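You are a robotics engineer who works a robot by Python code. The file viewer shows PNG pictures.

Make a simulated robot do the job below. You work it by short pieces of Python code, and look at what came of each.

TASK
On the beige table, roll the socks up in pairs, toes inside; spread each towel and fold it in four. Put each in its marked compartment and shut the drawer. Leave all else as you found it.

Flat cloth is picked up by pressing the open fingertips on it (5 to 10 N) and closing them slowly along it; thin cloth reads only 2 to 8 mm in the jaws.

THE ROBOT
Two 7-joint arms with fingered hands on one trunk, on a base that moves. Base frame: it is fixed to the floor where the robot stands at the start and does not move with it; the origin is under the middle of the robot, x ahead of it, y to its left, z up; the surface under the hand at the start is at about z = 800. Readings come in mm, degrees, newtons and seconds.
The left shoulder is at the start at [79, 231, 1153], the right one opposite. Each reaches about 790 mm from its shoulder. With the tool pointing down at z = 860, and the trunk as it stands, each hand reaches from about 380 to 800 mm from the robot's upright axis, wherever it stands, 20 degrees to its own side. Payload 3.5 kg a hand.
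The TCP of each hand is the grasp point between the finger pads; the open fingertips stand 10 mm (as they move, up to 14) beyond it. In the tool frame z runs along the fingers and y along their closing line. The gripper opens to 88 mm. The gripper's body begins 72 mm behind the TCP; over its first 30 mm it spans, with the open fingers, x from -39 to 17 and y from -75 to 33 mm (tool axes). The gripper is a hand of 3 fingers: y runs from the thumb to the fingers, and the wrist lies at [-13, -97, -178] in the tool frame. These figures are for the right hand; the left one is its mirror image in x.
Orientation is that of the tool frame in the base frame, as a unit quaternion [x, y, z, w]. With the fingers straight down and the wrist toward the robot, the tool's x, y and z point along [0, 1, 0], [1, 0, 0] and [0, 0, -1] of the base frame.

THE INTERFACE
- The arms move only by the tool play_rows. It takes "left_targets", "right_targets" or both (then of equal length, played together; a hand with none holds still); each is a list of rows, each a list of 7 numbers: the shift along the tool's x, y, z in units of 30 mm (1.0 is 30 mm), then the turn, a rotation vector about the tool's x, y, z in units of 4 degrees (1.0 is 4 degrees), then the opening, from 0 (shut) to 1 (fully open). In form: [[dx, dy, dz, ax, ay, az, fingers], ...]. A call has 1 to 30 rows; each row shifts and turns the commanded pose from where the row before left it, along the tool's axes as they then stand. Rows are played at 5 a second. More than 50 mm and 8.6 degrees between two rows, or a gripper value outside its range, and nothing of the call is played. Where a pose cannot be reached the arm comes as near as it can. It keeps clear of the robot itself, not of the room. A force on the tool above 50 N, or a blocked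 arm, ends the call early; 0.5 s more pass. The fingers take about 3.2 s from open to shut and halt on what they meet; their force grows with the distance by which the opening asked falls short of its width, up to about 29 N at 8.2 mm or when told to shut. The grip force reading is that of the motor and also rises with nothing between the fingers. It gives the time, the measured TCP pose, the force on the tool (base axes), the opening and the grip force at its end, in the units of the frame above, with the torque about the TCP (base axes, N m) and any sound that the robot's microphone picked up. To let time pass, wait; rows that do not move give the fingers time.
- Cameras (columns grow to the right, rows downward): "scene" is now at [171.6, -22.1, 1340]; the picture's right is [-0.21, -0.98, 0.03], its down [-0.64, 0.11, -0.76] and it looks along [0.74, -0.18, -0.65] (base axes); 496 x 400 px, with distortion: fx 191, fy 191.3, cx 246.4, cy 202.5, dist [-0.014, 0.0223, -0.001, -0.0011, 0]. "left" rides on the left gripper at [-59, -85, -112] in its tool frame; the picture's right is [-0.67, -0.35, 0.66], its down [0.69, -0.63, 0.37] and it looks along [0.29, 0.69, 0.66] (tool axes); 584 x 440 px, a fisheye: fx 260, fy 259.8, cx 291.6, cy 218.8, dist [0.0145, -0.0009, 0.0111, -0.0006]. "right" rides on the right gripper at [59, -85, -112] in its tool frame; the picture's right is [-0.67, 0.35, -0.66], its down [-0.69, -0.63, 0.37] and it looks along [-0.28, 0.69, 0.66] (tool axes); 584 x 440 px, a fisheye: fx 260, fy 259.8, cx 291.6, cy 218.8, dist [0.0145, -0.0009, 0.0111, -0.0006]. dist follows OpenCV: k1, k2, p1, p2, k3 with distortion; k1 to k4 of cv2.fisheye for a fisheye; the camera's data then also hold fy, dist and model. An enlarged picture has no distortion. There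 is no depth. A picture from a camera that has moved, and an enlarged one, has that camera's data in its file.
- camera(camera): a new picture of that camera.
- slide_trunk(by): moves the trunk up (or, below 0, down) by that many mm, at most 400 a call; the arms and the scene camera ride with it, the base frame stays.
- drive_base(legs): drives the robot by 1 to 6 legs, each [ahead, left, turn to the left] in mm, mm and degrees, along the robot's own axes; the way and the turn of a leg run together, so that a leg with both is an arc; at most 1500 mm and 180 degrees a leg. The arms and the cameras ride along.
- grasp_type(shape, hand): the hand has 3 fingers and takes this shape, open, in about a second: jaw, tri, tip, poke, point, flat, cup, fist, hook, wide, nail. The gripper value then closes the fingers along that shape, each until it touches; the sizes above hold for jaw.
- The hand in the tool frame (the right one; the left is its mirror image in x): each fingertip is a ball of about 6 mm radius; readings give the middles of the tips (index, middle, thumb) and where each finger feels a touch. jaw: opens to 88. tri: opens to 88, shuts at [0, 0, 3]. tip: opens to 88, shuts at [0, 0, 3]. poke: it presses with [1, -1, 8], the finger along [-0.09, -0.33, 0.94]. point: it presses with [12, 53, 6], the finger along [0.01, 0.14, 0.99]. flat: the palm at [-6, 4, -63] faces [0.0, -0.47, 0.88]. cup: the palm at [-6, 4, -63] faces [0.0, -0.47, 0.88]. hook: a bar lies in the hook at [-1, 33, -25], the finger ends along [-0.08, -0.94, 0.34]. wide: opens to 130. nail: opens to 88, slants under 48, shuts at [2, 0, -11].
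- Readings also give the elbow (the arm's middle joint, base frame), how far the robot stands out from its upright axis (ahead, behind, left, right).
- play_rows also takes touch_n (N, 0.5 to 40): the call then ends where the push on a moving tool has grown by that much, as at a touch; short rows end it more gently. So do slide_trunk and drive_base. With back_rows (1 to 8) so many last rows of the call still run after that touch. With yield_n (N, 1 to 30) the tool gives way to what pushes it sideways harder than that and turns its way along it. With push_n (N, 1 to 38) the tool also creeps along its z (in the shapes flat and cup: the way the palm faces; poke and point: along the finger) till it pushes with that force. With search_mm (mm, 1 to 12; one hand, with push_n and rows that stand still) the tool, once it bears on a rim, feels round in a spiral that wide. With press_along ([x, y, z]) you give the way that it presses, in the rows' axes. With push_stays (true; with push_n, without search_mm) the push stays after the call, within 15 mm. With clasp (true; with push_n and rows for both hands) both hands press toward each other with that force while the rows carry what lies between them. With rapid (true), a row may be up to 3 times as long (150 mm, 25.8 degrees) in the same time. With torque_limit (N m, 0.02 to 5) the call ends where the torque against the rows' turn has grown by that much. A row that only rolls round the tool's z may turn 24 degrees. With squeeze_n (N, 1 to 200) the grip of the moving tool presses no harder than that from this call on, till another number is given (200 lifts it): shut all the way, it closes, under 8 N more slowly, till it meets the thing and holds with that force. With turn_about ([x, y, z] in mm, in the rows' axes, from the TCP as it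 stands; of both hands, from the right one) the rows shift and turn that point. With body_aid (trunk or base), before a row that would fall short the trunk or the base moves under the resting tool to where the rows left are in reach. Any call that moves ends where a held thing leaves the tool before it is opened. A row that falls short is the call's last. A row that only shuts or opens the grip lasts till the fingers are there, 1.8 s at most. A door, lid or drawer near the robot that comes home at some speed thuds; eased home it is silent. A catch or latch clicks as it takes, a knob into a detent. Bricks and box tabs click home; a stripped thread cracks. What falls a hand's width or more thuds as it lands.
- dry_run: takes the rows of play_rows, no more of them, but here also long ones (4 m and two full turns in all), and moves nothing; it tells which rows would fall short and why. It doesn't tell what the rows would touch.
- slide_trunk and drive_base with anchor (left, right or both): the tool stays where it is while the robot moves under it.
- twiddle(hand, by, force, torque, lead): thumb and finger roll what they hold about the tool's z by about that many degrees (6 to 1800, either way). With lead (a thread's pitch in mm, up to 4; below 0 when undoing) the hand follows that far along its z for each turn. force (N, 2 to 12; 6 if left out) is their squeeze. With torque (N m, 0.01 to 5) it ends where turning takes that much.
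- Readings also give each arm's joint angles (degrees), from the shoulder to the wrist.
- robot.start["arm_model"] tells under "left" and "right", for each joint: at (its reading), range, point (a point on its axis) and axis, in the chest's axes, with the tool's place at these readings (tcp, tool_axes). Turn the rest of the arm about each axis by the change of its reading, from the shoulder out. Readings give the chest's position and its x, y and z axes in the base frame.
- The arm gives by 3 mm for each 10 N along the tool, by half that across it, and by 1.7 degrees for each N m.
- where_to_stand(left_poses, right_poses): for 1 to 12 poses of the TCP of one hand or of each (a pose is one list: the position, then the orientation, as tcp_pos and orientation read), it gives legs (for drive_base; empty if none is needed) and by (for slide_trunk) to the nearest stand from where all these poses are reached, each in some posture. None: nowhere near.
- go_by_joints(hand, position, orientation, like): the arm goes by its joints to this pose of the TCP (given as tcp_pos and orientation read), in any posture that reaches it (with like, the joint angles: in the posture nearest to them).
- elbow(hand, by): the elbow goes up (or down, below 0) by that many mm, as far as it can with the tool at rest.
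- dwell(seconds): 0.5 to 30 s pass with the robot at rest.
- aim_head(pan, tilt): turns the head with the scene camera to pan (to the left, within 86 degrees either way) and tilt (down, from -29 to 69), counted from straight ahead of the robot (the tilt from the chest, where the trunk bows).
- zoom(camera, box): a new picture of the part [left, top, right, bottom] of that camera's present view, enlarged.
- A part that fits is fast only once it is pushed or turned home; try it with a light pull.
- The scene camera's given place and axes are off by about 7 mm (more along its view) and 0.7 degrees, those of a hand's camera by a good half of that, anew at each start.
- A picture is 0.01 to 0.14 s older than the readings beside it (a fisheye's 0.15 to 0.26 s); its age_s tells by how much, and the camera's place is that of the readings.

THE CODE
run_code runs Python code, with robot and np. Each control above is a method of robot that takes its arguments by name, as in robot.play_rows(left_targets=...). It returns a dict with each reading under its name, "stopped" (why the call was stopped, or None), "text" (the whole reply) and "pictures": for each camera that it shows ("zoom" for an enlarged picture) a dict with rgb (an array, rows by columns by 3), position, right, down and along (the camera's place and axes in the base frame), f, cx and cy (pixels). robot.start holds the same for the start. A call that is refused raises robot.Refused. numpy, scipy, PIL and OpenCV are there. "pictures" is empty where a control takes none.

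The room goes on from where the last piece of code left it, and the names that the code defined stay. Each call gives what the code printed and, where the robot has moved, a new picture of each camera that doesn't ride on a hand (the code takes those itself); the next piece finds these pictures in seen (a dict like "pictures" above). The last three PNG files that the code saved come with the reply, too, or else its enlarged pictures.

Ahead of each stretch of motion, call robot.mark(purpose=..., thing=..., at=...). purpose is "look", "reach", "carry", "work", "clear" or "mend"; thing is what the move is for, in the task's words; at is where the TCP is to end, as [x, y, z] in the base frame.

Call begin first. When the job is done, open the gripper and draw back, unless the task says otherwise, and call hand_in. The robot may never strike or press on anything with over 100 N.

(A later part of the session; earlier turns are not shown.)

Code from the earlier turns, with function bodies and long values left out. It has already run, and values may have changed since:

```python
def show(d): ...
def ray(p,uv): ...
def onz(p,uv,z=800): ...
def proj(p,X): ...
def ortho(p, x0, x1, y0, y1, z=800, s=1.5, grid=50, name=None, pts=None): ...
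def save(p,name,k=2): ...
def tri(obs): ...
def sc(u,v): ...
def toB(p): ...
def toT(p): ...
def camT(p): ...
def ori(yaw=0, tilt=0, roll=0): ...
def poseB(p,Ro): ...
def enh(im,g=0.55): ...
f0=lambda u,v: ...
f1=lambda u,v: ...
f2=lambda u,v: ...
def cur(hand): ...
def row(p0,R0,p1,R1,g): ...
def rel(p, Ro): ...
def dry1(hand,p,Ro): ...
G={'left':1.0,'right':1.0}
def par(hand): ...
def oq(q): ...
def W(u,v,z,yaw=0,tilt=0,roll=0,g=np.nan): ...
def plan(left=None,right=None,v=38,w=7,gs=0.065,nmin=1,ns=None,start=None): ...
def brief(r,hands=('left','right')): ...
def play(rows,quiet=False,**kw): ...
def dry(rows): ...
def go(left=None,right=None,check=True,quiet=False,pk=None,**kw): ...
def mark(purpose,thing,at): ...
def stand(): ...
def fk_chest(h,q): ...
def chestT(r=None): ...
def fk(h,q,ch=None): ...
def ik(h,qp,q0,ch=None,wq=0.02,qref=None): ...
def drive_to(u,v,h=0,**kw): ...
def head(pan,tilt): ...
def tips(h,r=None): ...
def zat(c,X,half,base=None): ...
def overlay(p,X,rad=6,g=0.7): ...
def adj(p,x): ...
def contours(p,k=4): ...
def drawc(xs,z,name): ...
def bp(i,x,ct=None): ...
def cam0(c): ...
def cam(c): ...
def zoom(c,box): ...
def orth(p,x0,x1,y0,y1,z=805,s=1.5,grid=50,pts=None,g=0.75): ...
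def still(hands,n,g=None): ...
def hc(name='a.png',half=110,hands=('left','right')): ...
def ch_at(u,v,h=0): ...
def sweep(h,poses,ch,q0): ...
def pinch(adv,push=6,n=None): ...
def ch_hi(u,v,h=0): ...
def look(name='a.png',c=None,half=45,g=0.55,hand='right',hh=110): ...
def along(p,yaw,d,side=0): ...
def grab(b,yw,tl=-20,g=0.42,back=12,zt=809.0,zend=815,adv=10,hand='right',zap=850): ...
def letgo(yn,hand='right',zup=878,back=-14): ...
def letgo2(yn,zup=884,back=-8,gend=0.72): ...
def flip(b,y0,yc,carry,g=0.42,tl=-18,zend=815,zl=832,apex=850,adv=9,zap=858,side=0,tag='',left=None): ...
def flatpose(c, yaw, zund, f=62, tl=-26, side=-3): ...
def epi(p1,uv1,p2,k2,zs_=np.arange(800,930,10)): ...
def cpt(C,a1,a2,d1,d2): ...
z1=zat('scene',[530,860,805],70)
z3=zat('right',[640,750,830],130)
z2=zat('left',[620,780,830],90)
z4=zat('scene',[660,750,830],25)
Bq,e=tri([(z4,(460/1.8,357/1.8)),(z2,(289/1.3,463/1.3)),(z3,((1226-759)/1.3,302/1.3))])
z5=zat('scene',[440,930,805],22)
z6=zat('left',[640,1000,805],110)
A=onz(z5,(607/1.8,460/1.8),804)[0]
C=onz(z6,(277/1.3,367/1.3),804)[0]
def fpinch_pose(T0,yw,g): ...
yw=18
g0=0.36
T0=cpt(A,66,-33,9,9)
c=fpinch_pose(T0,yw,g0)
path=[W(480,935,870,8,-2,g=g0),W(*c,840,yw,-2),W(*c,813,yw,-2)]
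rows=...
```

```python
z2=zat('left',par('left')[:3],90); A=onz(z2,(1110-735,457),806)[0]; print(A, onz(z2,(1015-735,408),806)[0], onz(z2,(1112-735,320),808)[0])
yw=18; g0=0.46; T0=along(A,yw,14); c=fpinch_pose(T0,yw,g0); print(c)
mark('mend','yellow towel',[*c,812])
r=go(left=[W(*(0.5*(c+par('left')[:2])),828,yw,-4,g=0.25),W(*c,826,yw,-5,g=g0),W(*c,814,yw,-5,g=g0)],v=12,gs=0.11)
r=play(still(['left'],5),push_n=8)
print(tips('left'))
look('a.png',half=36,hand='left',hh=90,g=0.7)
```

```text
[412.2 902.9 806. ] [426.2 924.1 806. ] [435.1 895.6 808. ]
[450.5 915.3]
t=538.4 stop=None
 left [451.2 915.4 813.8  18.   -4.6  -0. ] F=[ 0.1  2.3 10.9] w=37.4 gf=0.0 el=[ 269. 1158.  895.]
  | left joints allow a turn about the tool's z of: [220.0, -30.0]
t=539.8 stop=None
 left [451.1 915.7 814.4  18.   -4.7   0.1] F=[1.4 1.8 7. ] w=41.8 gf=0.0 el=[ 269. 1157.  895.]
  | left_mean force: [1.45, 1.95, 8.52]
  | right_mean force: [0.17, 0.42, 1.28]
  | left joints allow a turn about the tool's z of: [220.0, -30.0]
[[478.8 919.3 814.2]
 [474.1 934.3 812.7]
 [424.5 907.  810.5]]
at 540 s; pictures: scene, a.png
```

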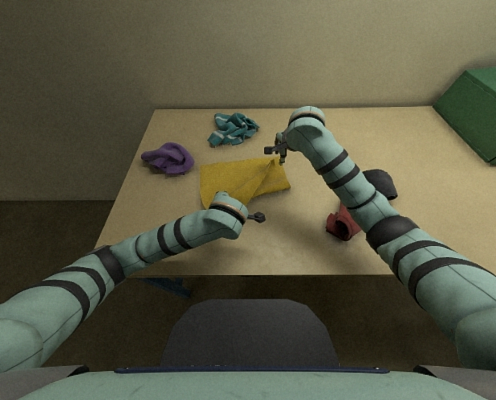

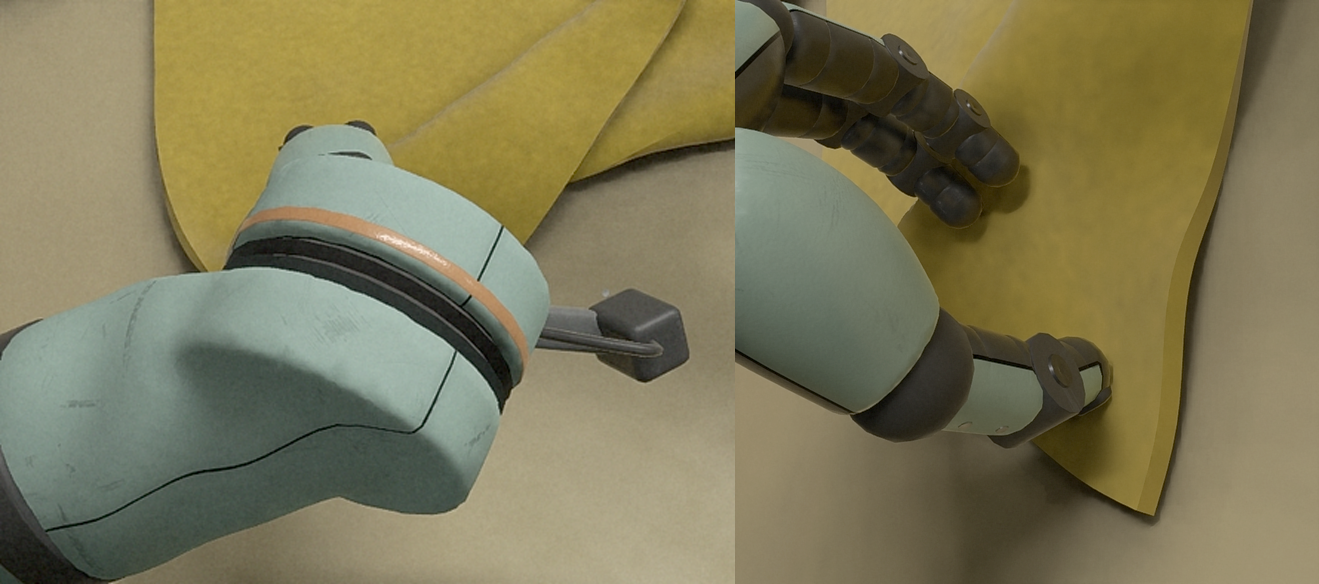

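```python
r=play({'left':[[0,0,0,2.3/4/2,0,0,G['left']]]*2+still(['left'],2)['left']},push_n=8); print(tips('left'))
def pinch2(hands,push=8,n=None,dt=-2,adv=0):
    n=n or int(np.ceil(max(G[h] for h in hands)/0.045))
    rows={}
    for h in hands:
        gs=np.linspace(G[h],0,n+1)[1:]
        rows[h]=[[0,adv/n/30,0,dt/4/n,0,0,float(g)] for g in gs]+[[0,0,0,0,0,0,0.]]*2
    return play(rows,push_n=push)
r=pinch2(['left'])
look('a.png',half=36,hand='left',hh=90,g=0.7); print([k for k in r.keys()])
```

```text
t=541.0 stop=None
 left [451.3 915.5 813.8  18.2  -2.7  -0. ] F=[-0.5  2.   8.3] w=41.1 gf=0.1 el=[ 269. 1156.  894.]
  | left_mean force: [0.59, 1.69, 7.19]
  | right_mean force: [0.09, 0.4, 1.34]
  | left joints allow a turn about the tool's z of: [220.0, -30.0]
[[477.6 918.9 811.8]
 [473.1 932.1 812.4]
 [425.  906.9 809.8]]
t=542.3 stop=stopped in row 4 (left hand): the held thing left the tool; the commanded pose is now the measured one
 left [451.  916.  812.5  18.1  -3.1  -0.1] F=[-0.2  1.4  5.5] w=23.8 gf=0.0 el=[ 268. 1158.  894.]
  | left joints allow a turn about the tool's z of: [220.0, -30.0]
  | stopped in row 4 (left hand): the held thing left the tool; the commanded pose is now the measured one
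['stopped', 'text', 'clock', 'left_tcp_pos', 'left_orientation', 'left_ft_force', 'left_moment', 'left_width', 'left_grasp_force', 'left_shape', 'left_fingertips', 'left_joint angles', 'left_elbow', 'right_tcp_pos', 'right_orientation', 'right_ft_force', 'right_moment', 'right_width', 'right_grasp_force', 'right_shape', 'right_fingertips', 'right_joint angles', 'right_elbow', "left joints allow a turn about the tool's z of", 'trunk travel left (down, up)', 'robot x, y, heading', 'stands out', 'chest position', 'chest axes', 'head pan, tilt', 'stopped in row 4 (left hand)', 'pictures']
at 542 s; pictures: scene, a.png
```

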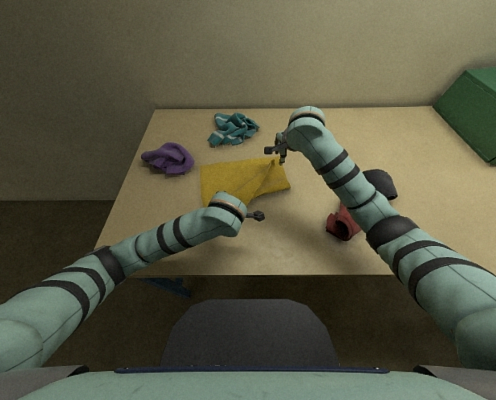

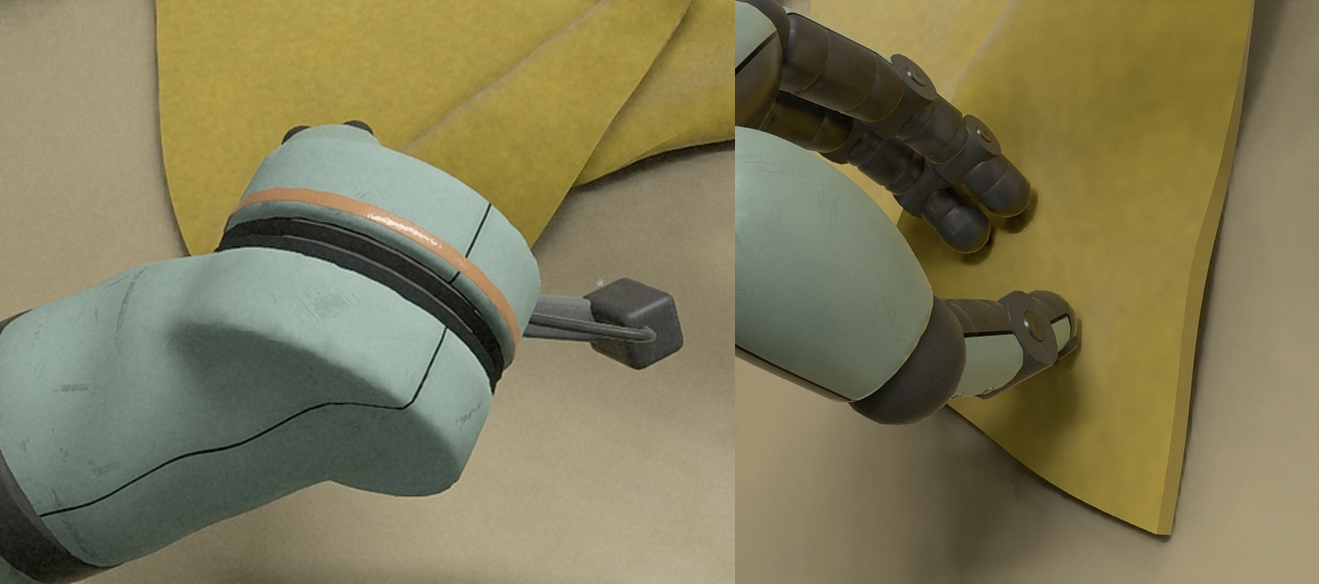

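```python
print(tips('left'), r['left_fingertips'])
for i in range(3):
    d=robot.dry_run(left_targets=[[0,0,0,0,0,0,[0.6,0.45,0.3][i]]]); print(d['text'])
for g in (0.2,0.1,0.0,0.8): print(robot.dry_run(left_targets=[[0,0,0,0,0,0,g]])['text'])
z2=zat('left',par('left')[:3],60); save(enh(z2['rgb'],0.7),'a.png',1.5)
z3=zat('right',par('left')[:3],40); save(enh(z3['rgb'],0.7),'b.png',1.5)
```

```text
[[470.7 917.5 810.5]
 [466.3 930.4 810.8]
 [434.2 911.  809.4]] [[-4.7, 19.0, 3.0], [8.9, 18.9, 2.7], [0.5, -17.7, 2.2]]
every row is in reach
left fingertips at the last pose, as now bent (base frame): [[587.0, 848.0, 809.0], [585.0, 861.0, 809.0], [550.0, 846.0, 809.0]]
every row is in reach
left fingertips at the last pose, as now bent (base frame): [[587.0, 848.0, 809.0], [585.0, 861.0, 809.0], [550.0, 846.0, 809.0]]
every row is in reach
left fingertips at the last pose, as now bent (base frame): [[587.0, 848.0, 809.0], [585.0, 861.0, 809.0], [550.0, 846.0, 809.0]]
every row is in reach
left fingertips at the last pose, as now bent (base frame): [[587.0, 848.0, 809.0], [585.0, 861.0, 809.0], [550.0, 846.0, 809.0]]
every row is in reach
left fingertips at the last pose, as now bent (base frame): [[587.0, 848.0, 809.0], [585.0, 861.0, 809.0], [550.0, 846.0, 809.0]]
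every row is in reach
left fingertips at the last pose, as now bent (base frame): [[587.0, 848.0, 809.0], [585.0, 861.0, 809.0], [550.0, 846.0, 809.0]]
every row is in reach
left fingertips at the last pose, as now bent (base frame): [[587.0, 848.0, 809.0], [585.0, 861.0, 809.0], [550.0, 846.0, 809.0]]
at 542 s; pictures: scene, a.png, b.png
```

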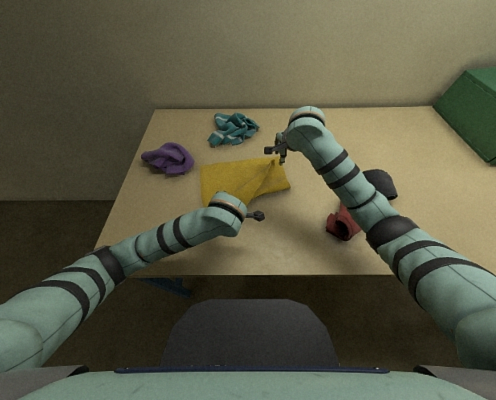

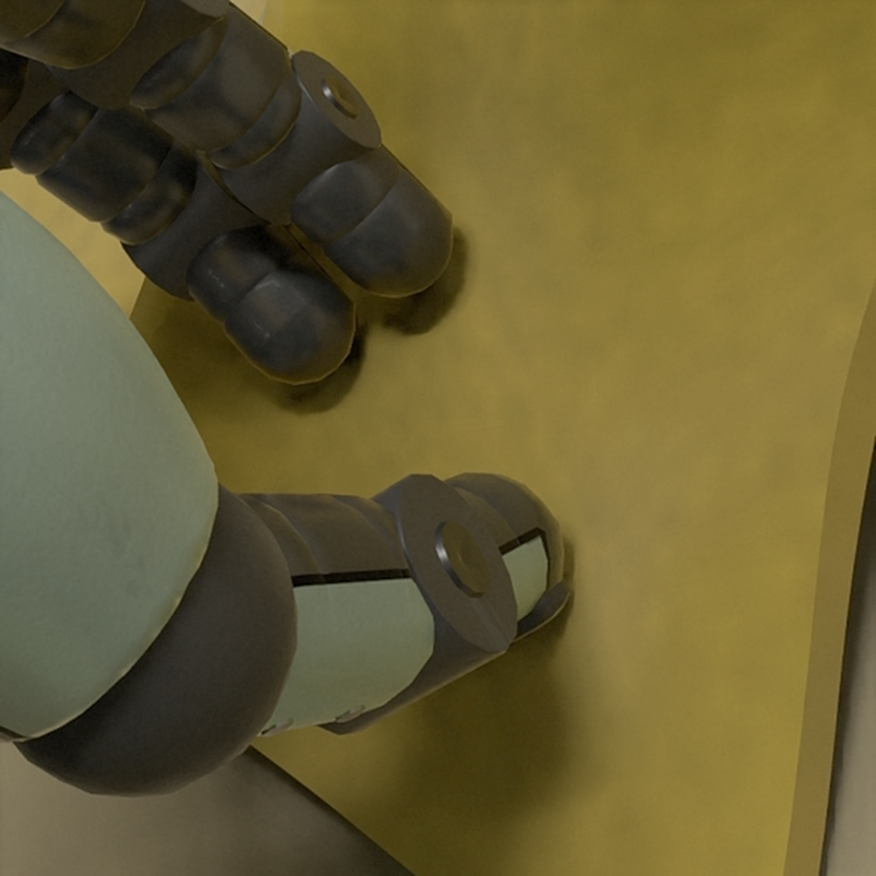

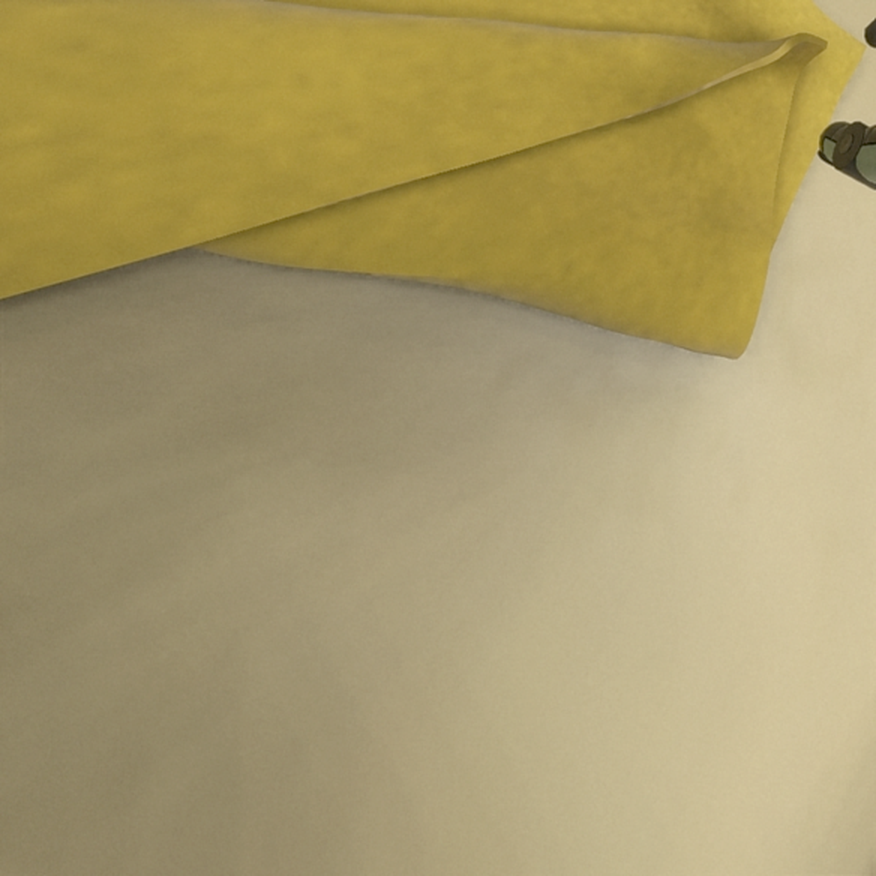

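```python
z2=zat('left',par('left')[:3],90); A=onz(z2,(1166-735,533),805)[0]; print(A)
yw=18; g0=0.58; T0=along(A,yw,14); c=fpinch_pose(T0,yw,g0); print(c)
mark('mend','yellow towel',[*c,812])
r=go(left=[W(*c,823,yw,-1,g=0.45),W(*c,822,yw,-1,g=g0),W(*c,813,yw,-1,g=g0)],v=10,gs=0.11)
r=play(still(['left'],5),push_n=7)
print(tips('left'))
look('a.png',half=36,hand='left',hh=110,g=0.7)
```

```text
[398.  898.2 805. ]
[441.3 912.3]
t=544.8 stop=None
 left [441.  912.3 812.8  18.2  -0.9   0.2] F=[0.3 0.  8. ] w=50.8 gf=0.0 el=[ 259. 1147.  885.]
  | left joints allow a turn about the tool's z of: [220.0, -30.0]
t=545.9 stop=None
 left [440.9 912.3 812.8  18.   -0.9   0.2] F=[-0.   0.3  7.1] w=50.4 gf=0.1 el=[ 258. 1148.  885.]
  | left_mean force: [0.0, 0.35, 7.19]
  | right_mean force: [0.06, 0.27, 1.09]
  | left joints allow a turn about the tool's z of: [220.0, -30.0]
[[472.9 917.7 809.9]
 [467.4 930.7 811.1]
 [410.7 902.2 809.9]]
at 546 s; pictures: scene, a.png
```

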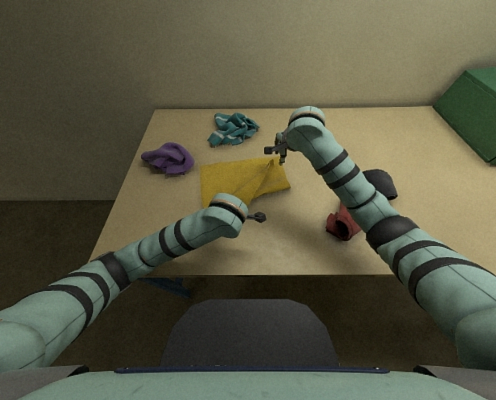

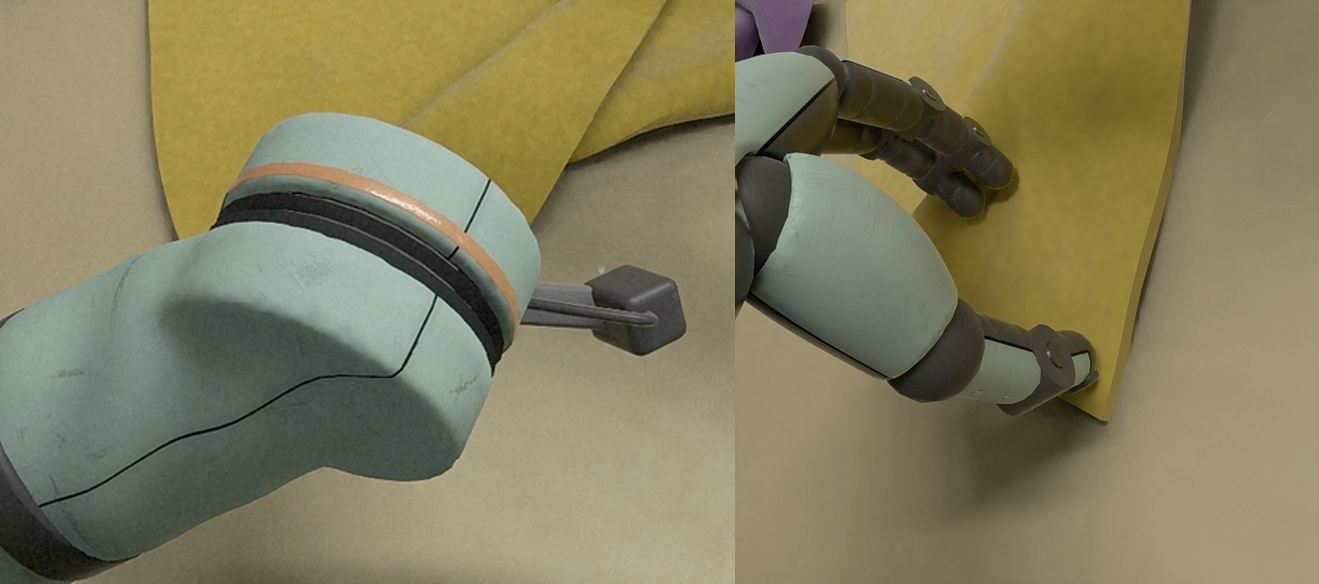

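```python
def closerows(h,g1,n,adv):
    gs=np.linspace(G[h],g1,n+1)[1:]
    return [[0,adv/n/30,0,0,0,0,float(g)] for g in gs]
r=play({'left':closerows('left',0.32,6,-9)},push_n=7); print(tips('left'))
look('a.png',half=36,hand='left',hh=110,g=0.7)
```

```text
t=547.6 stop=None
 left [432.9 910.3 812.6  18.   -0.9   0.2] F=[1.8 2.4 7. ] w=27.5 gf=0.1 el=[ 251. 1143.  879.]
  | left joints allow a turn about the tool's z of: [220.0, -20.0]
[[453.3 912.  809.7]
 [450.  925.2 808.6]
 [412.6 904.5 808.9]]
at 548 s; pictures: scene, a.png
```

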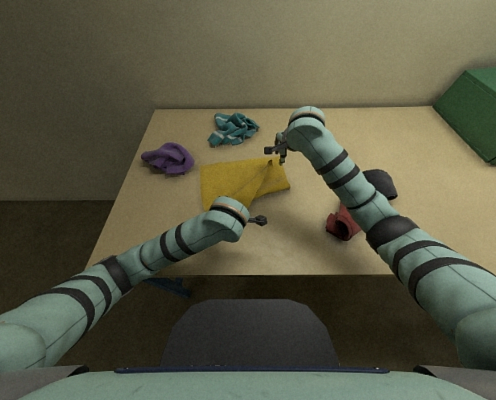

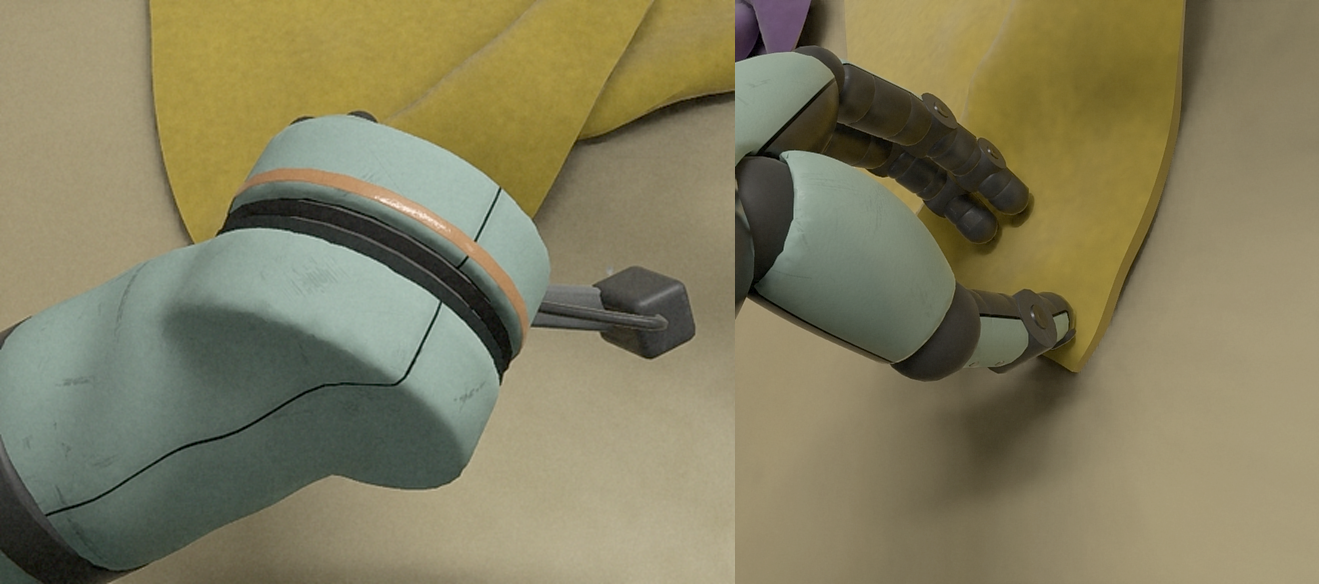

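```python
mark('mend','yellow towel',[425,875,845])
r=go(left=[W(433,908,828,20,-2,g=0.36),W(425,875,848,36,-8,g=0.5)],v=14,gs=0.1)
z1=zat('scene',[460,880,810],36); z2=zat('left',[445,885,810],120)
save(enh(z1['rgb'],.7),'a.png',1.8); save(enh(z2['rgb'],.7),'b.png',1.5); print(tips('left'))
```

```text
t=549.0 stop=None
 left [424.8 876.9 845.8  35.   -7.7  -0.1] F=[0.5 0.3 1.9] w=42.0 gf=0.1 el=[ 183. 1016.  850.]
  | left joints allow a turn about the tool's z of: [210.0, 0.0]
[[449.4 888.8 846. ]
 [442.3 900.3 844.8]
 [401.7 861.2 838.6]]
at 549 s; pictures: scene, a.png, b.png
```

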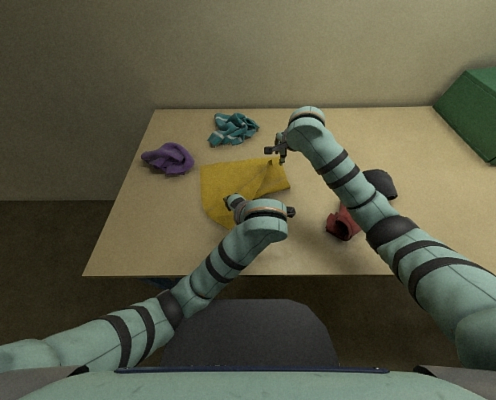

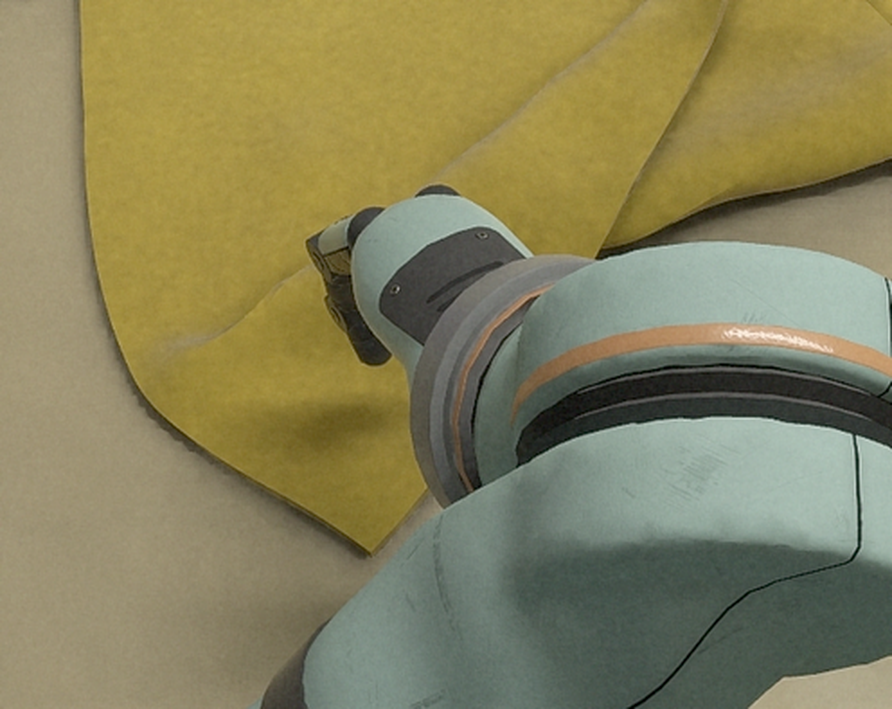

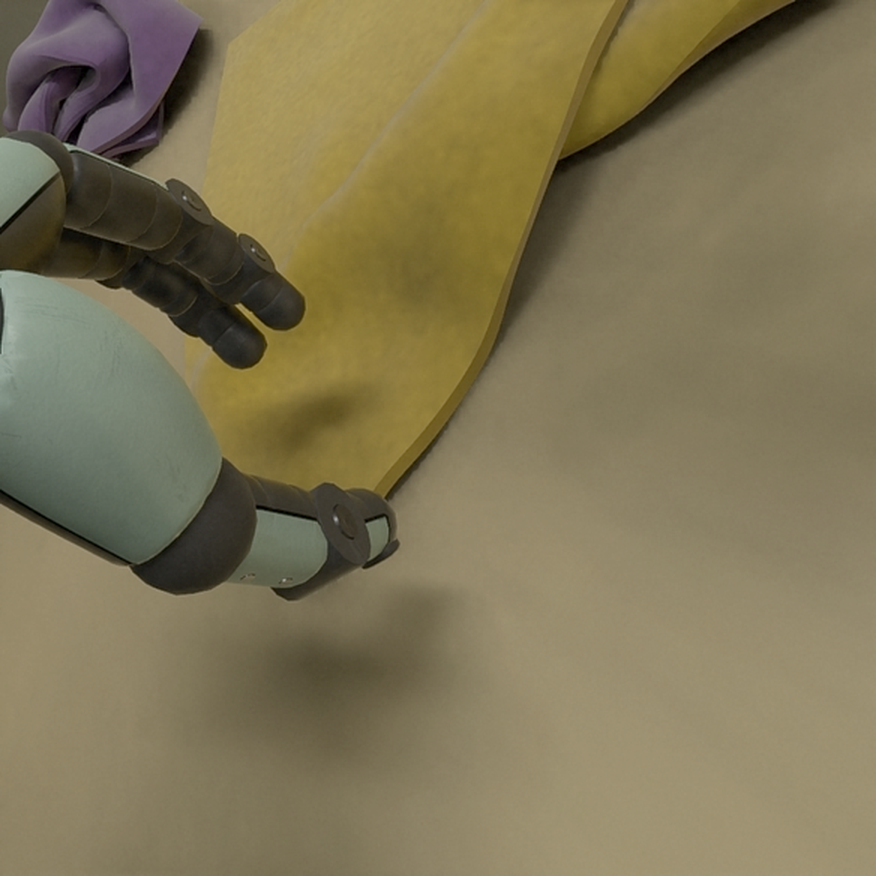

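```python
A=onz(z1,(372/1.8,553/1.8),804)[0]; print('A',A, onz(z1,(425/1.8,492/1.8),804))
def curve3(pa,ka,ptsa,pb,kb,polyb,zr=np.arange(800,900,0.5)):
    P=np.array(polyb,float); S=np.vstack([np.linspace(P[i],P[i+1],40) for i in range(len(P)-1)]); out=[]
    for uv in ptsa:
        X=np.array([onz(pa,np.array(uv)/ka,z)[0] for z in zr]); q=proj(pb,X)*kb
        d=np.linalg.norm(q[:,None]-S[None],axis=2).min(1); i=d.argmin(); out.append(X[i]); print(uv,X[i].round(1),d[i].round(1))
    return np.array(out)
curve3(z1,1.8,[(600,255),(640,170),(690,80)],z2,1.5,[(380,485),(450,400),(490,320),(520,235),(555,140),(590,50),(615,0)])
for uv in [(380,485),(420,440),(450,400),(475,360),(490,320),(505,280),(520,235),(555,140)]: print(uv,[onz(z2,np.array(uv)/1.5,z)[0].round() for z in (804,814,824)])
p=cam('scene'); save(orth(zat('scene',[530,860,805],70),330,740,660,1070,z=804,s=2.2),'a.png',1)
```

```text
A [398.2 903.9 804. ] [[418.1 888.7 804. ]]
(600, 255) [489.5 834.7 825. ] 0.4
(640, 170) [521.4 821.2 826. ] 0.7
(690, 80) [554.1 803.8 831. ] 126.3
(380, 485) [array([421., 891., 804.]), array([418., 882., 814.]), array([415., 874., 824.])]
(420, 440) [array([432., 880., 804.]), array([429., 872., 814.]), array([425., 864., 824.])]
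(450, 400) [array([442., 872., 804.]), array([438., 864., 814.]), array([433., 857., 824.])]
(475, 360) [array([452., 865., 804.]), array([447., 858., 814.]), array([442., 852., 824.])]
(490, 320) [array([462., 861., 804.]), array([456., 855., 814.]), array([451., 848., 824.])]
(505, 280) [array([473., 858., 804.]), array([466., 851., 814.]), array([460., 845., 824.])]
(520, 235) [array([485., 854., 804.]), array([478., 848., 814.]), array([470., 842., 824.])]
(555, 140) [array([512., 844., 804.]), array([503., 839., 814.]), array([494., 834., 824.])]
at 549 s; pictures: a.png
```

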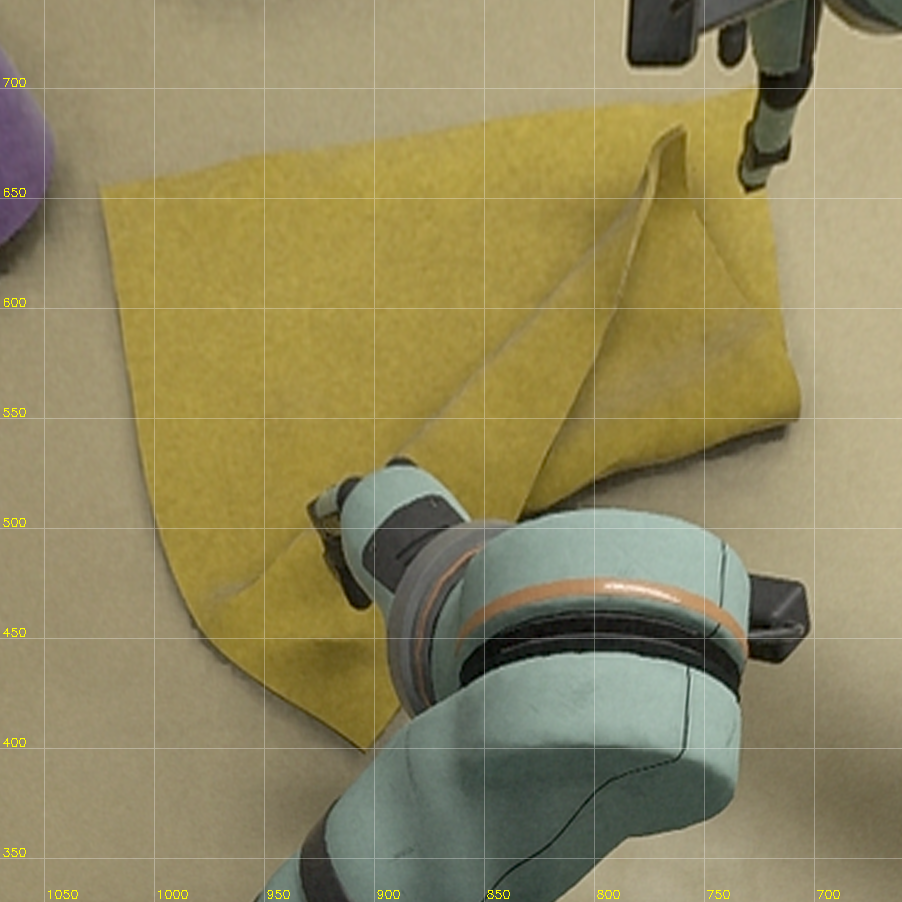

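```python
yw=34; g0=0.61; E=along(A,-37,12); T0=along(E,yw,-8); c=fpinch_pose(T0,yw,g0); print(c)
mark('mend','yellow towel',[*c,812])
r=go(left=[W(*c,826,yw,-4,g=g0),W(*c,811.5,yw,-4,g=g0)],v=[16,10],gs=0.11)
r=play(still(['left'],5),push_n=8)
print(tips('left'))
look('a.png',half=36,hand='left',hh=110,g=0.7)
```

```text
[428.3 910.6]
t=550.3 stop=None
 left [428.2 910.6 812.   33.9  -3.9   0. ] F=[-0.3  1.8  6.4] w=53.0 gf=0.1 el=[ 185. 1065.  842.]
  | left_touch: [-, -, [-3.2, -37.2, 9.7]]
  | left joints allow a turn about the tool's z of: [230.0, -10.0]
t=551.9 stop=None
 left [428.4 910.2 811.7  33.9  -3.7   0.1] F=[-0.5  2.5  7.3] w=52.6 gf=0.0 el=[ 185. 1064.  842.]
  | left_mean force: [-0.49, 2.25, 7.54]
  | left_touch: [-, -, [-2.8, -36.6, 8.5]]
  | right_mean force: [0.63, -0.5, 2.42]
  | left joints allow a turn about the tool's z of: [230.0, -10.0]
[[457.7 923.8 810.7]
 [450.9 935.9 811.5]
 [401.4 891.2 807. ]]
at 552 s; pictures: scene, a.png
```

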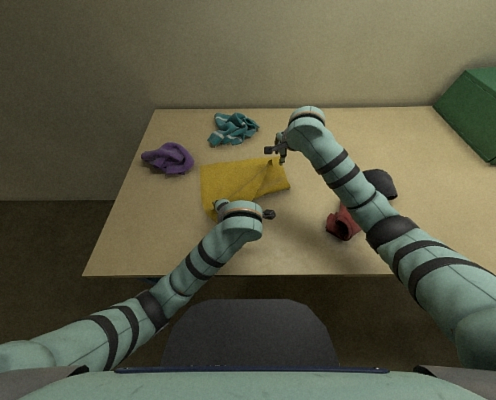

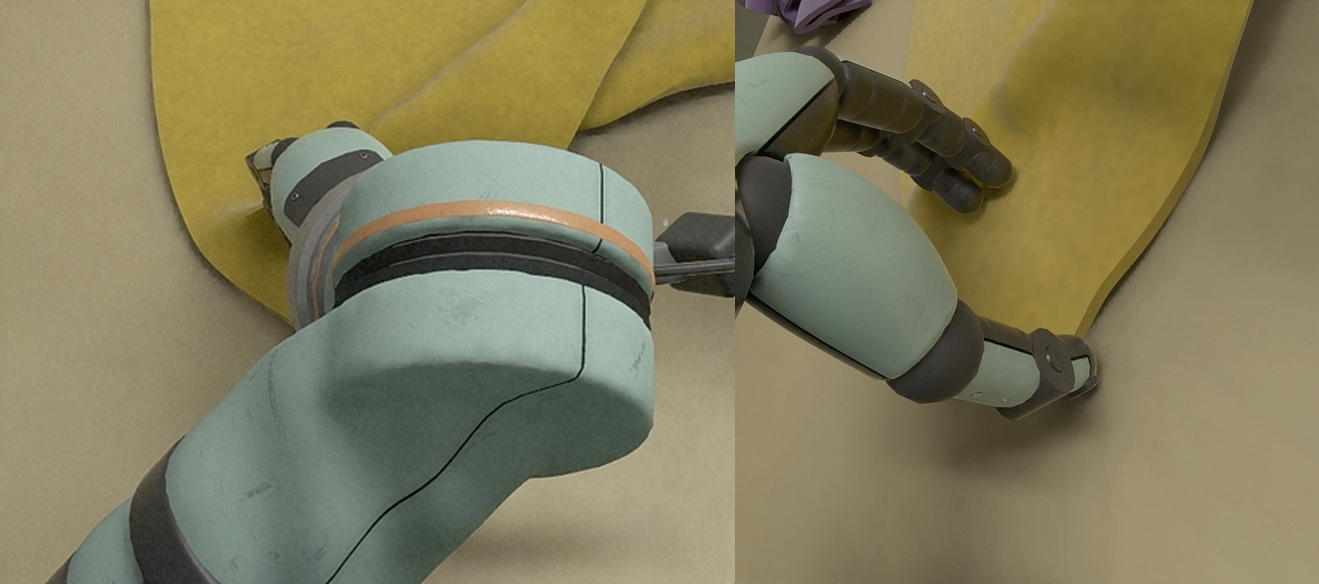

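```python
r=play({'left':closerows('left',0.36,6,+8)},push_n=8); print(tips('left'))
look('a.png',half=36,hand='left',hh=110,g=0.7)
```

```text
t=553.6 stop=None
 left [434.1 914.4 811.3  33.9  -3.9   0. ] F=[0.4 1.3 7.3] w=31.0 gf=0.0 el=[ 189. 1068.  843.]
  | left_touch: [-, -, [-2.7, -23.6, 9.9]]
  | left joints allow a turn about the tool's z of: [240.0, -10.0]
[[457.4 923.3 808.2]
 [447.6 934.5 809.7]
 [417.3 902.7 808.3]]
at 554 s; pictures: scene, a.png
```

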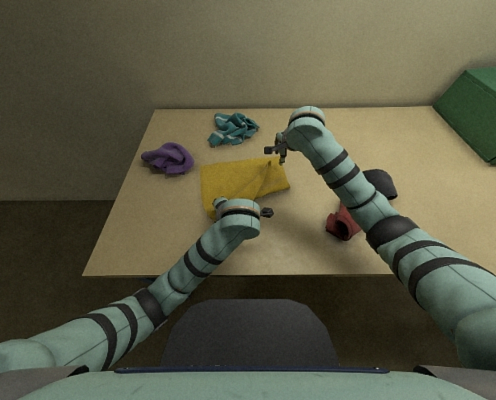

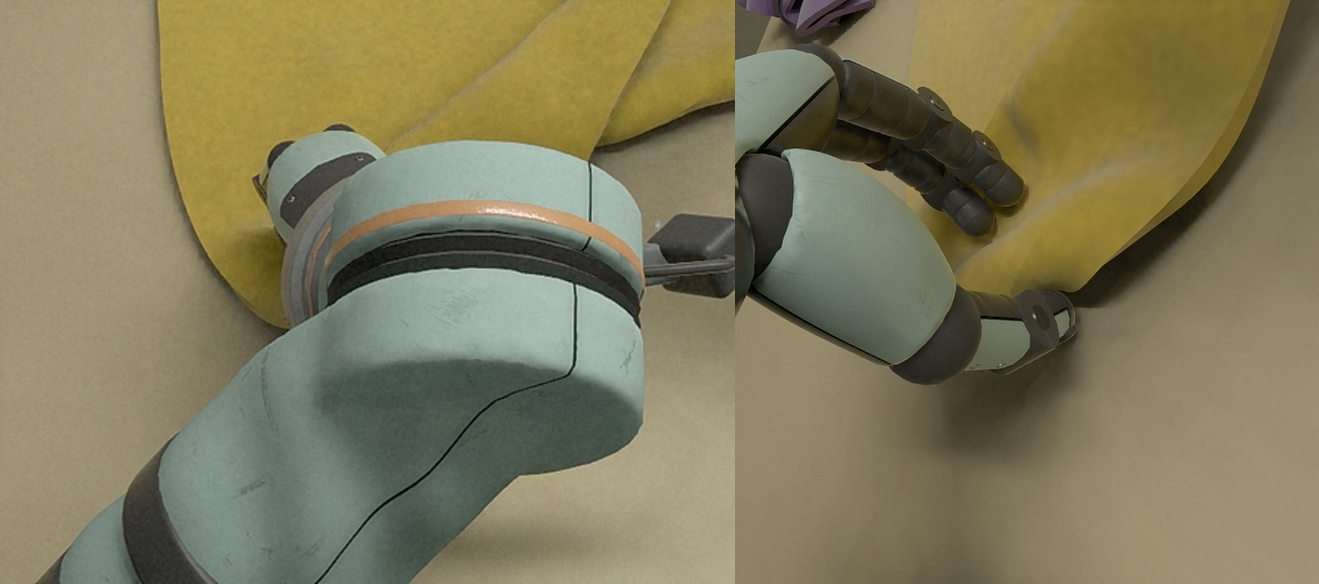

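```python
r=play({'left':closerows('left',0.0,8,+8)+[[0,0,0,0,0,0,0.]]*2},push_n=7); print(tips('left'))
look('a.png',half=36,hand='left',hh=110,g=0.7)
```

```text
t=556.1 stop=None
 left [441.3 918.7 811.1  33.9  -4.1  -0.1] F=[-1.1 -1.1  9.3] w=5.1 gf=28.7 el=[ 195. 1074.  845.]
  | left_mean force: [-2.15, -0.32, 8.92]
  | right_mean force: [0.62, -0.84, 2.37]
  | left joints allow a turn about the tool's z of: [240.0, -10.0]
[[451.8 919.9 809.2]
 [439.7 930.  810.6]
 [438.2 915.5 810.4]]
at 556 s; pictures: scene, a.png
```

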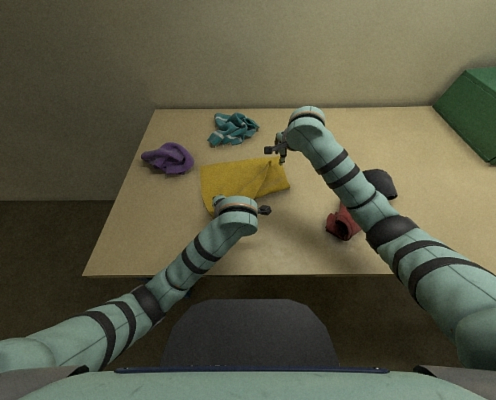

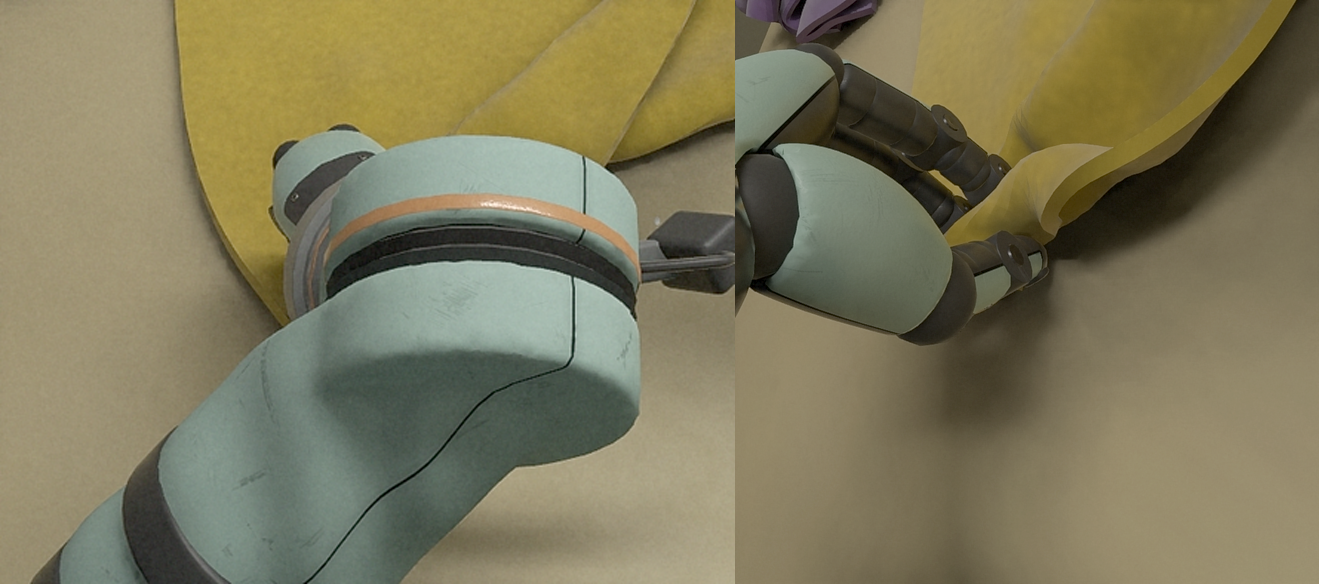

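```python
mark('work','yellow towel',[615,990,835])
r=go(left=[W(465,935,860,32,0),W(528,968,888,30,8),W(588,987,868,28,14),W(615,990,838,27,16)],v=20)
z1=zat('scene',[580,870,805],62); save(enh(z1['rgb'],.7),'b.png',2); save(orth(z1,430,760,660,1070,z=806,s=2.2),'a.png',1)
z2=zat('left',[600,980,815],150); z3=zat('right',[600,900,815],150); save(np.hstack([enh(z2['rgb'],.7),enh(z3['rgb'],.7)]),'c.png',1.3)
```

```text
t=559.1 stop=None
 left [615.4 991.1 835.   27.2  15.9   0. ] F=[0.  0.6 1.5] w=1.1 gf=29.0 el=[ 328. 1111.  941.]
  | left joints allow a turn about the tool's z of: [110.0, -60.0]
at 559 s; pictures: scene, b.png, a.png, c.png
```

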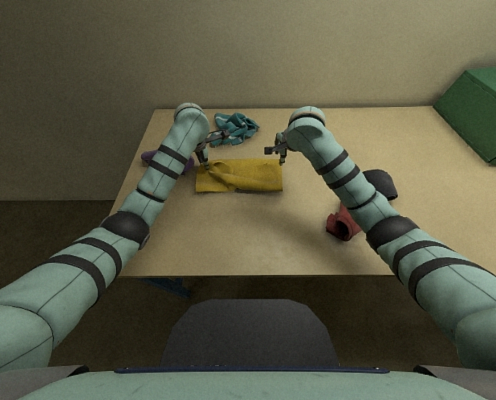

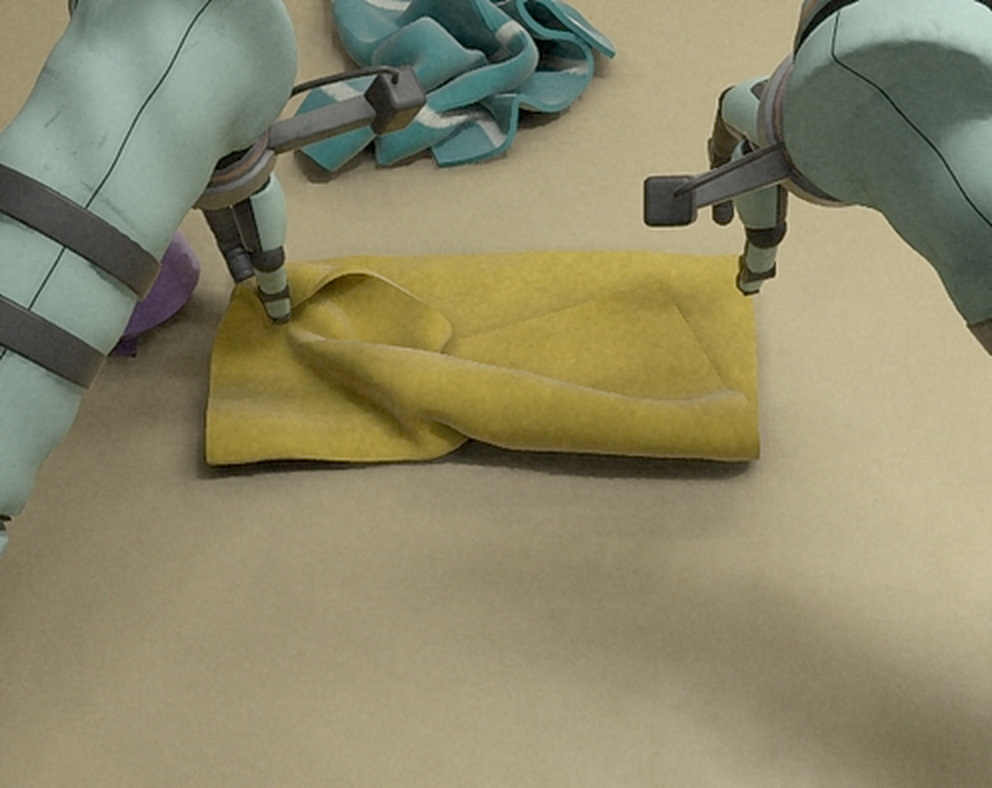

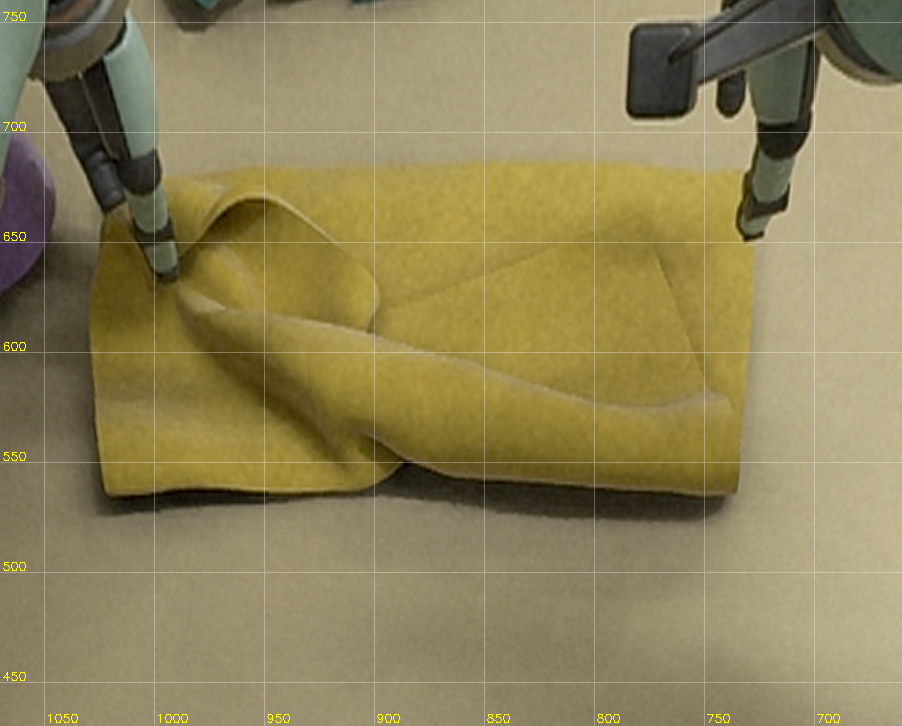

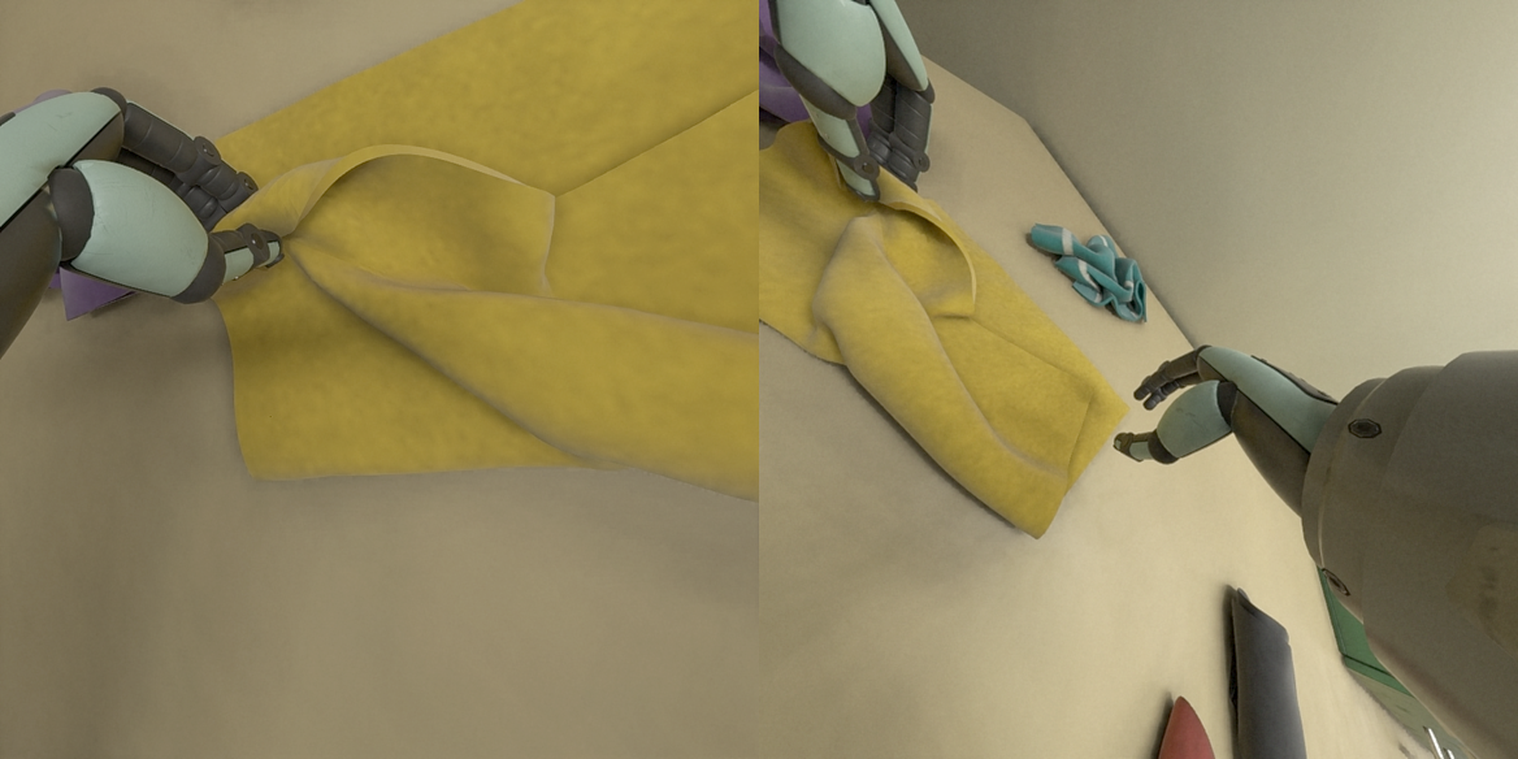

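```python
print(onz(z1,(668/2,283/2),808),onz(z3,((1093-759)/1.3,399/1.3),808),onz(z3,((1128-759)/1.3,409/1.3),804))
mark('mend','yellow towel',[645,797,818])
r=go(left=[W(617,992,830,27,12),W(618,992,821,27,8)],right=[W(640,790,850,8,0,g=0.12),W(644,797,820,8,0,g=0.08)],v=[20,14],gs=0.1)
r=play(still(['left'],6),push_n=8,push_stays=True)
r=play(still(['right'],4),push_n=5)
print(tips('right'))
look('a.png',half=36,hand='right',hh=110,g=0.7)
```

```text
[[658.  774.5 808. ]] [[647.1 769.1 808. ]] [[679.3 722.5 804. ]]
t=561.5 stop=None
 left [618.1 991.8 821.   27.    8.3   0. ] F=[0.5 1.4 2.2] w=1.1 gf=29.0 el=[ 316. 1122.  930.]
 right [643.2 797.3 821.2   8.1   0.1  -0.1] F=[-1.  -0.5  2.4] w=8.6 gf=0.1 el=[331. 589. 946.]
  | left joints allow a turn about the tool's z of: [120.0, -70.0]
  | right joints allow a turn about the tool's z of: [50.0, -80.0]
t=563.1 stop=None
 left [617.  991.4 815.2  27.2   8.3   0. ] F=[-0.1  0.3  6.3] w=1.1 gf=29.2 el=[ 315. 1123.  928.]
  | left_mean force: [0.45, 0.95, 3.56]
  | left_still pressing with: 8
  | right_mean force: [-1.03, -0.47, 2.38]
  | left joints allow a turn about the tool's z of: [120.0, -70.0]
t=564.2 stop=None
 right [642.8 797.  818.3   8.1   0.1  -0.1] F=[-1.  -0.2  3.1] w=8.6 gf=0.0 el=[330. 589. 946.]
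  | left_mean force: [0.51, 0.14, 6.86]
  | left_still pressing with: 8
  | right_mean force: [-1.0, -0.28, 2.54]
  | right joints allow a turn about the tool's z of: [50.0, -80.0]
[[652.1 803.8 815.4]
 [654.1 789.7 814.9]
 [633.3 796.4 816.4]]
at 564 s; pictures: scene, a.png
```

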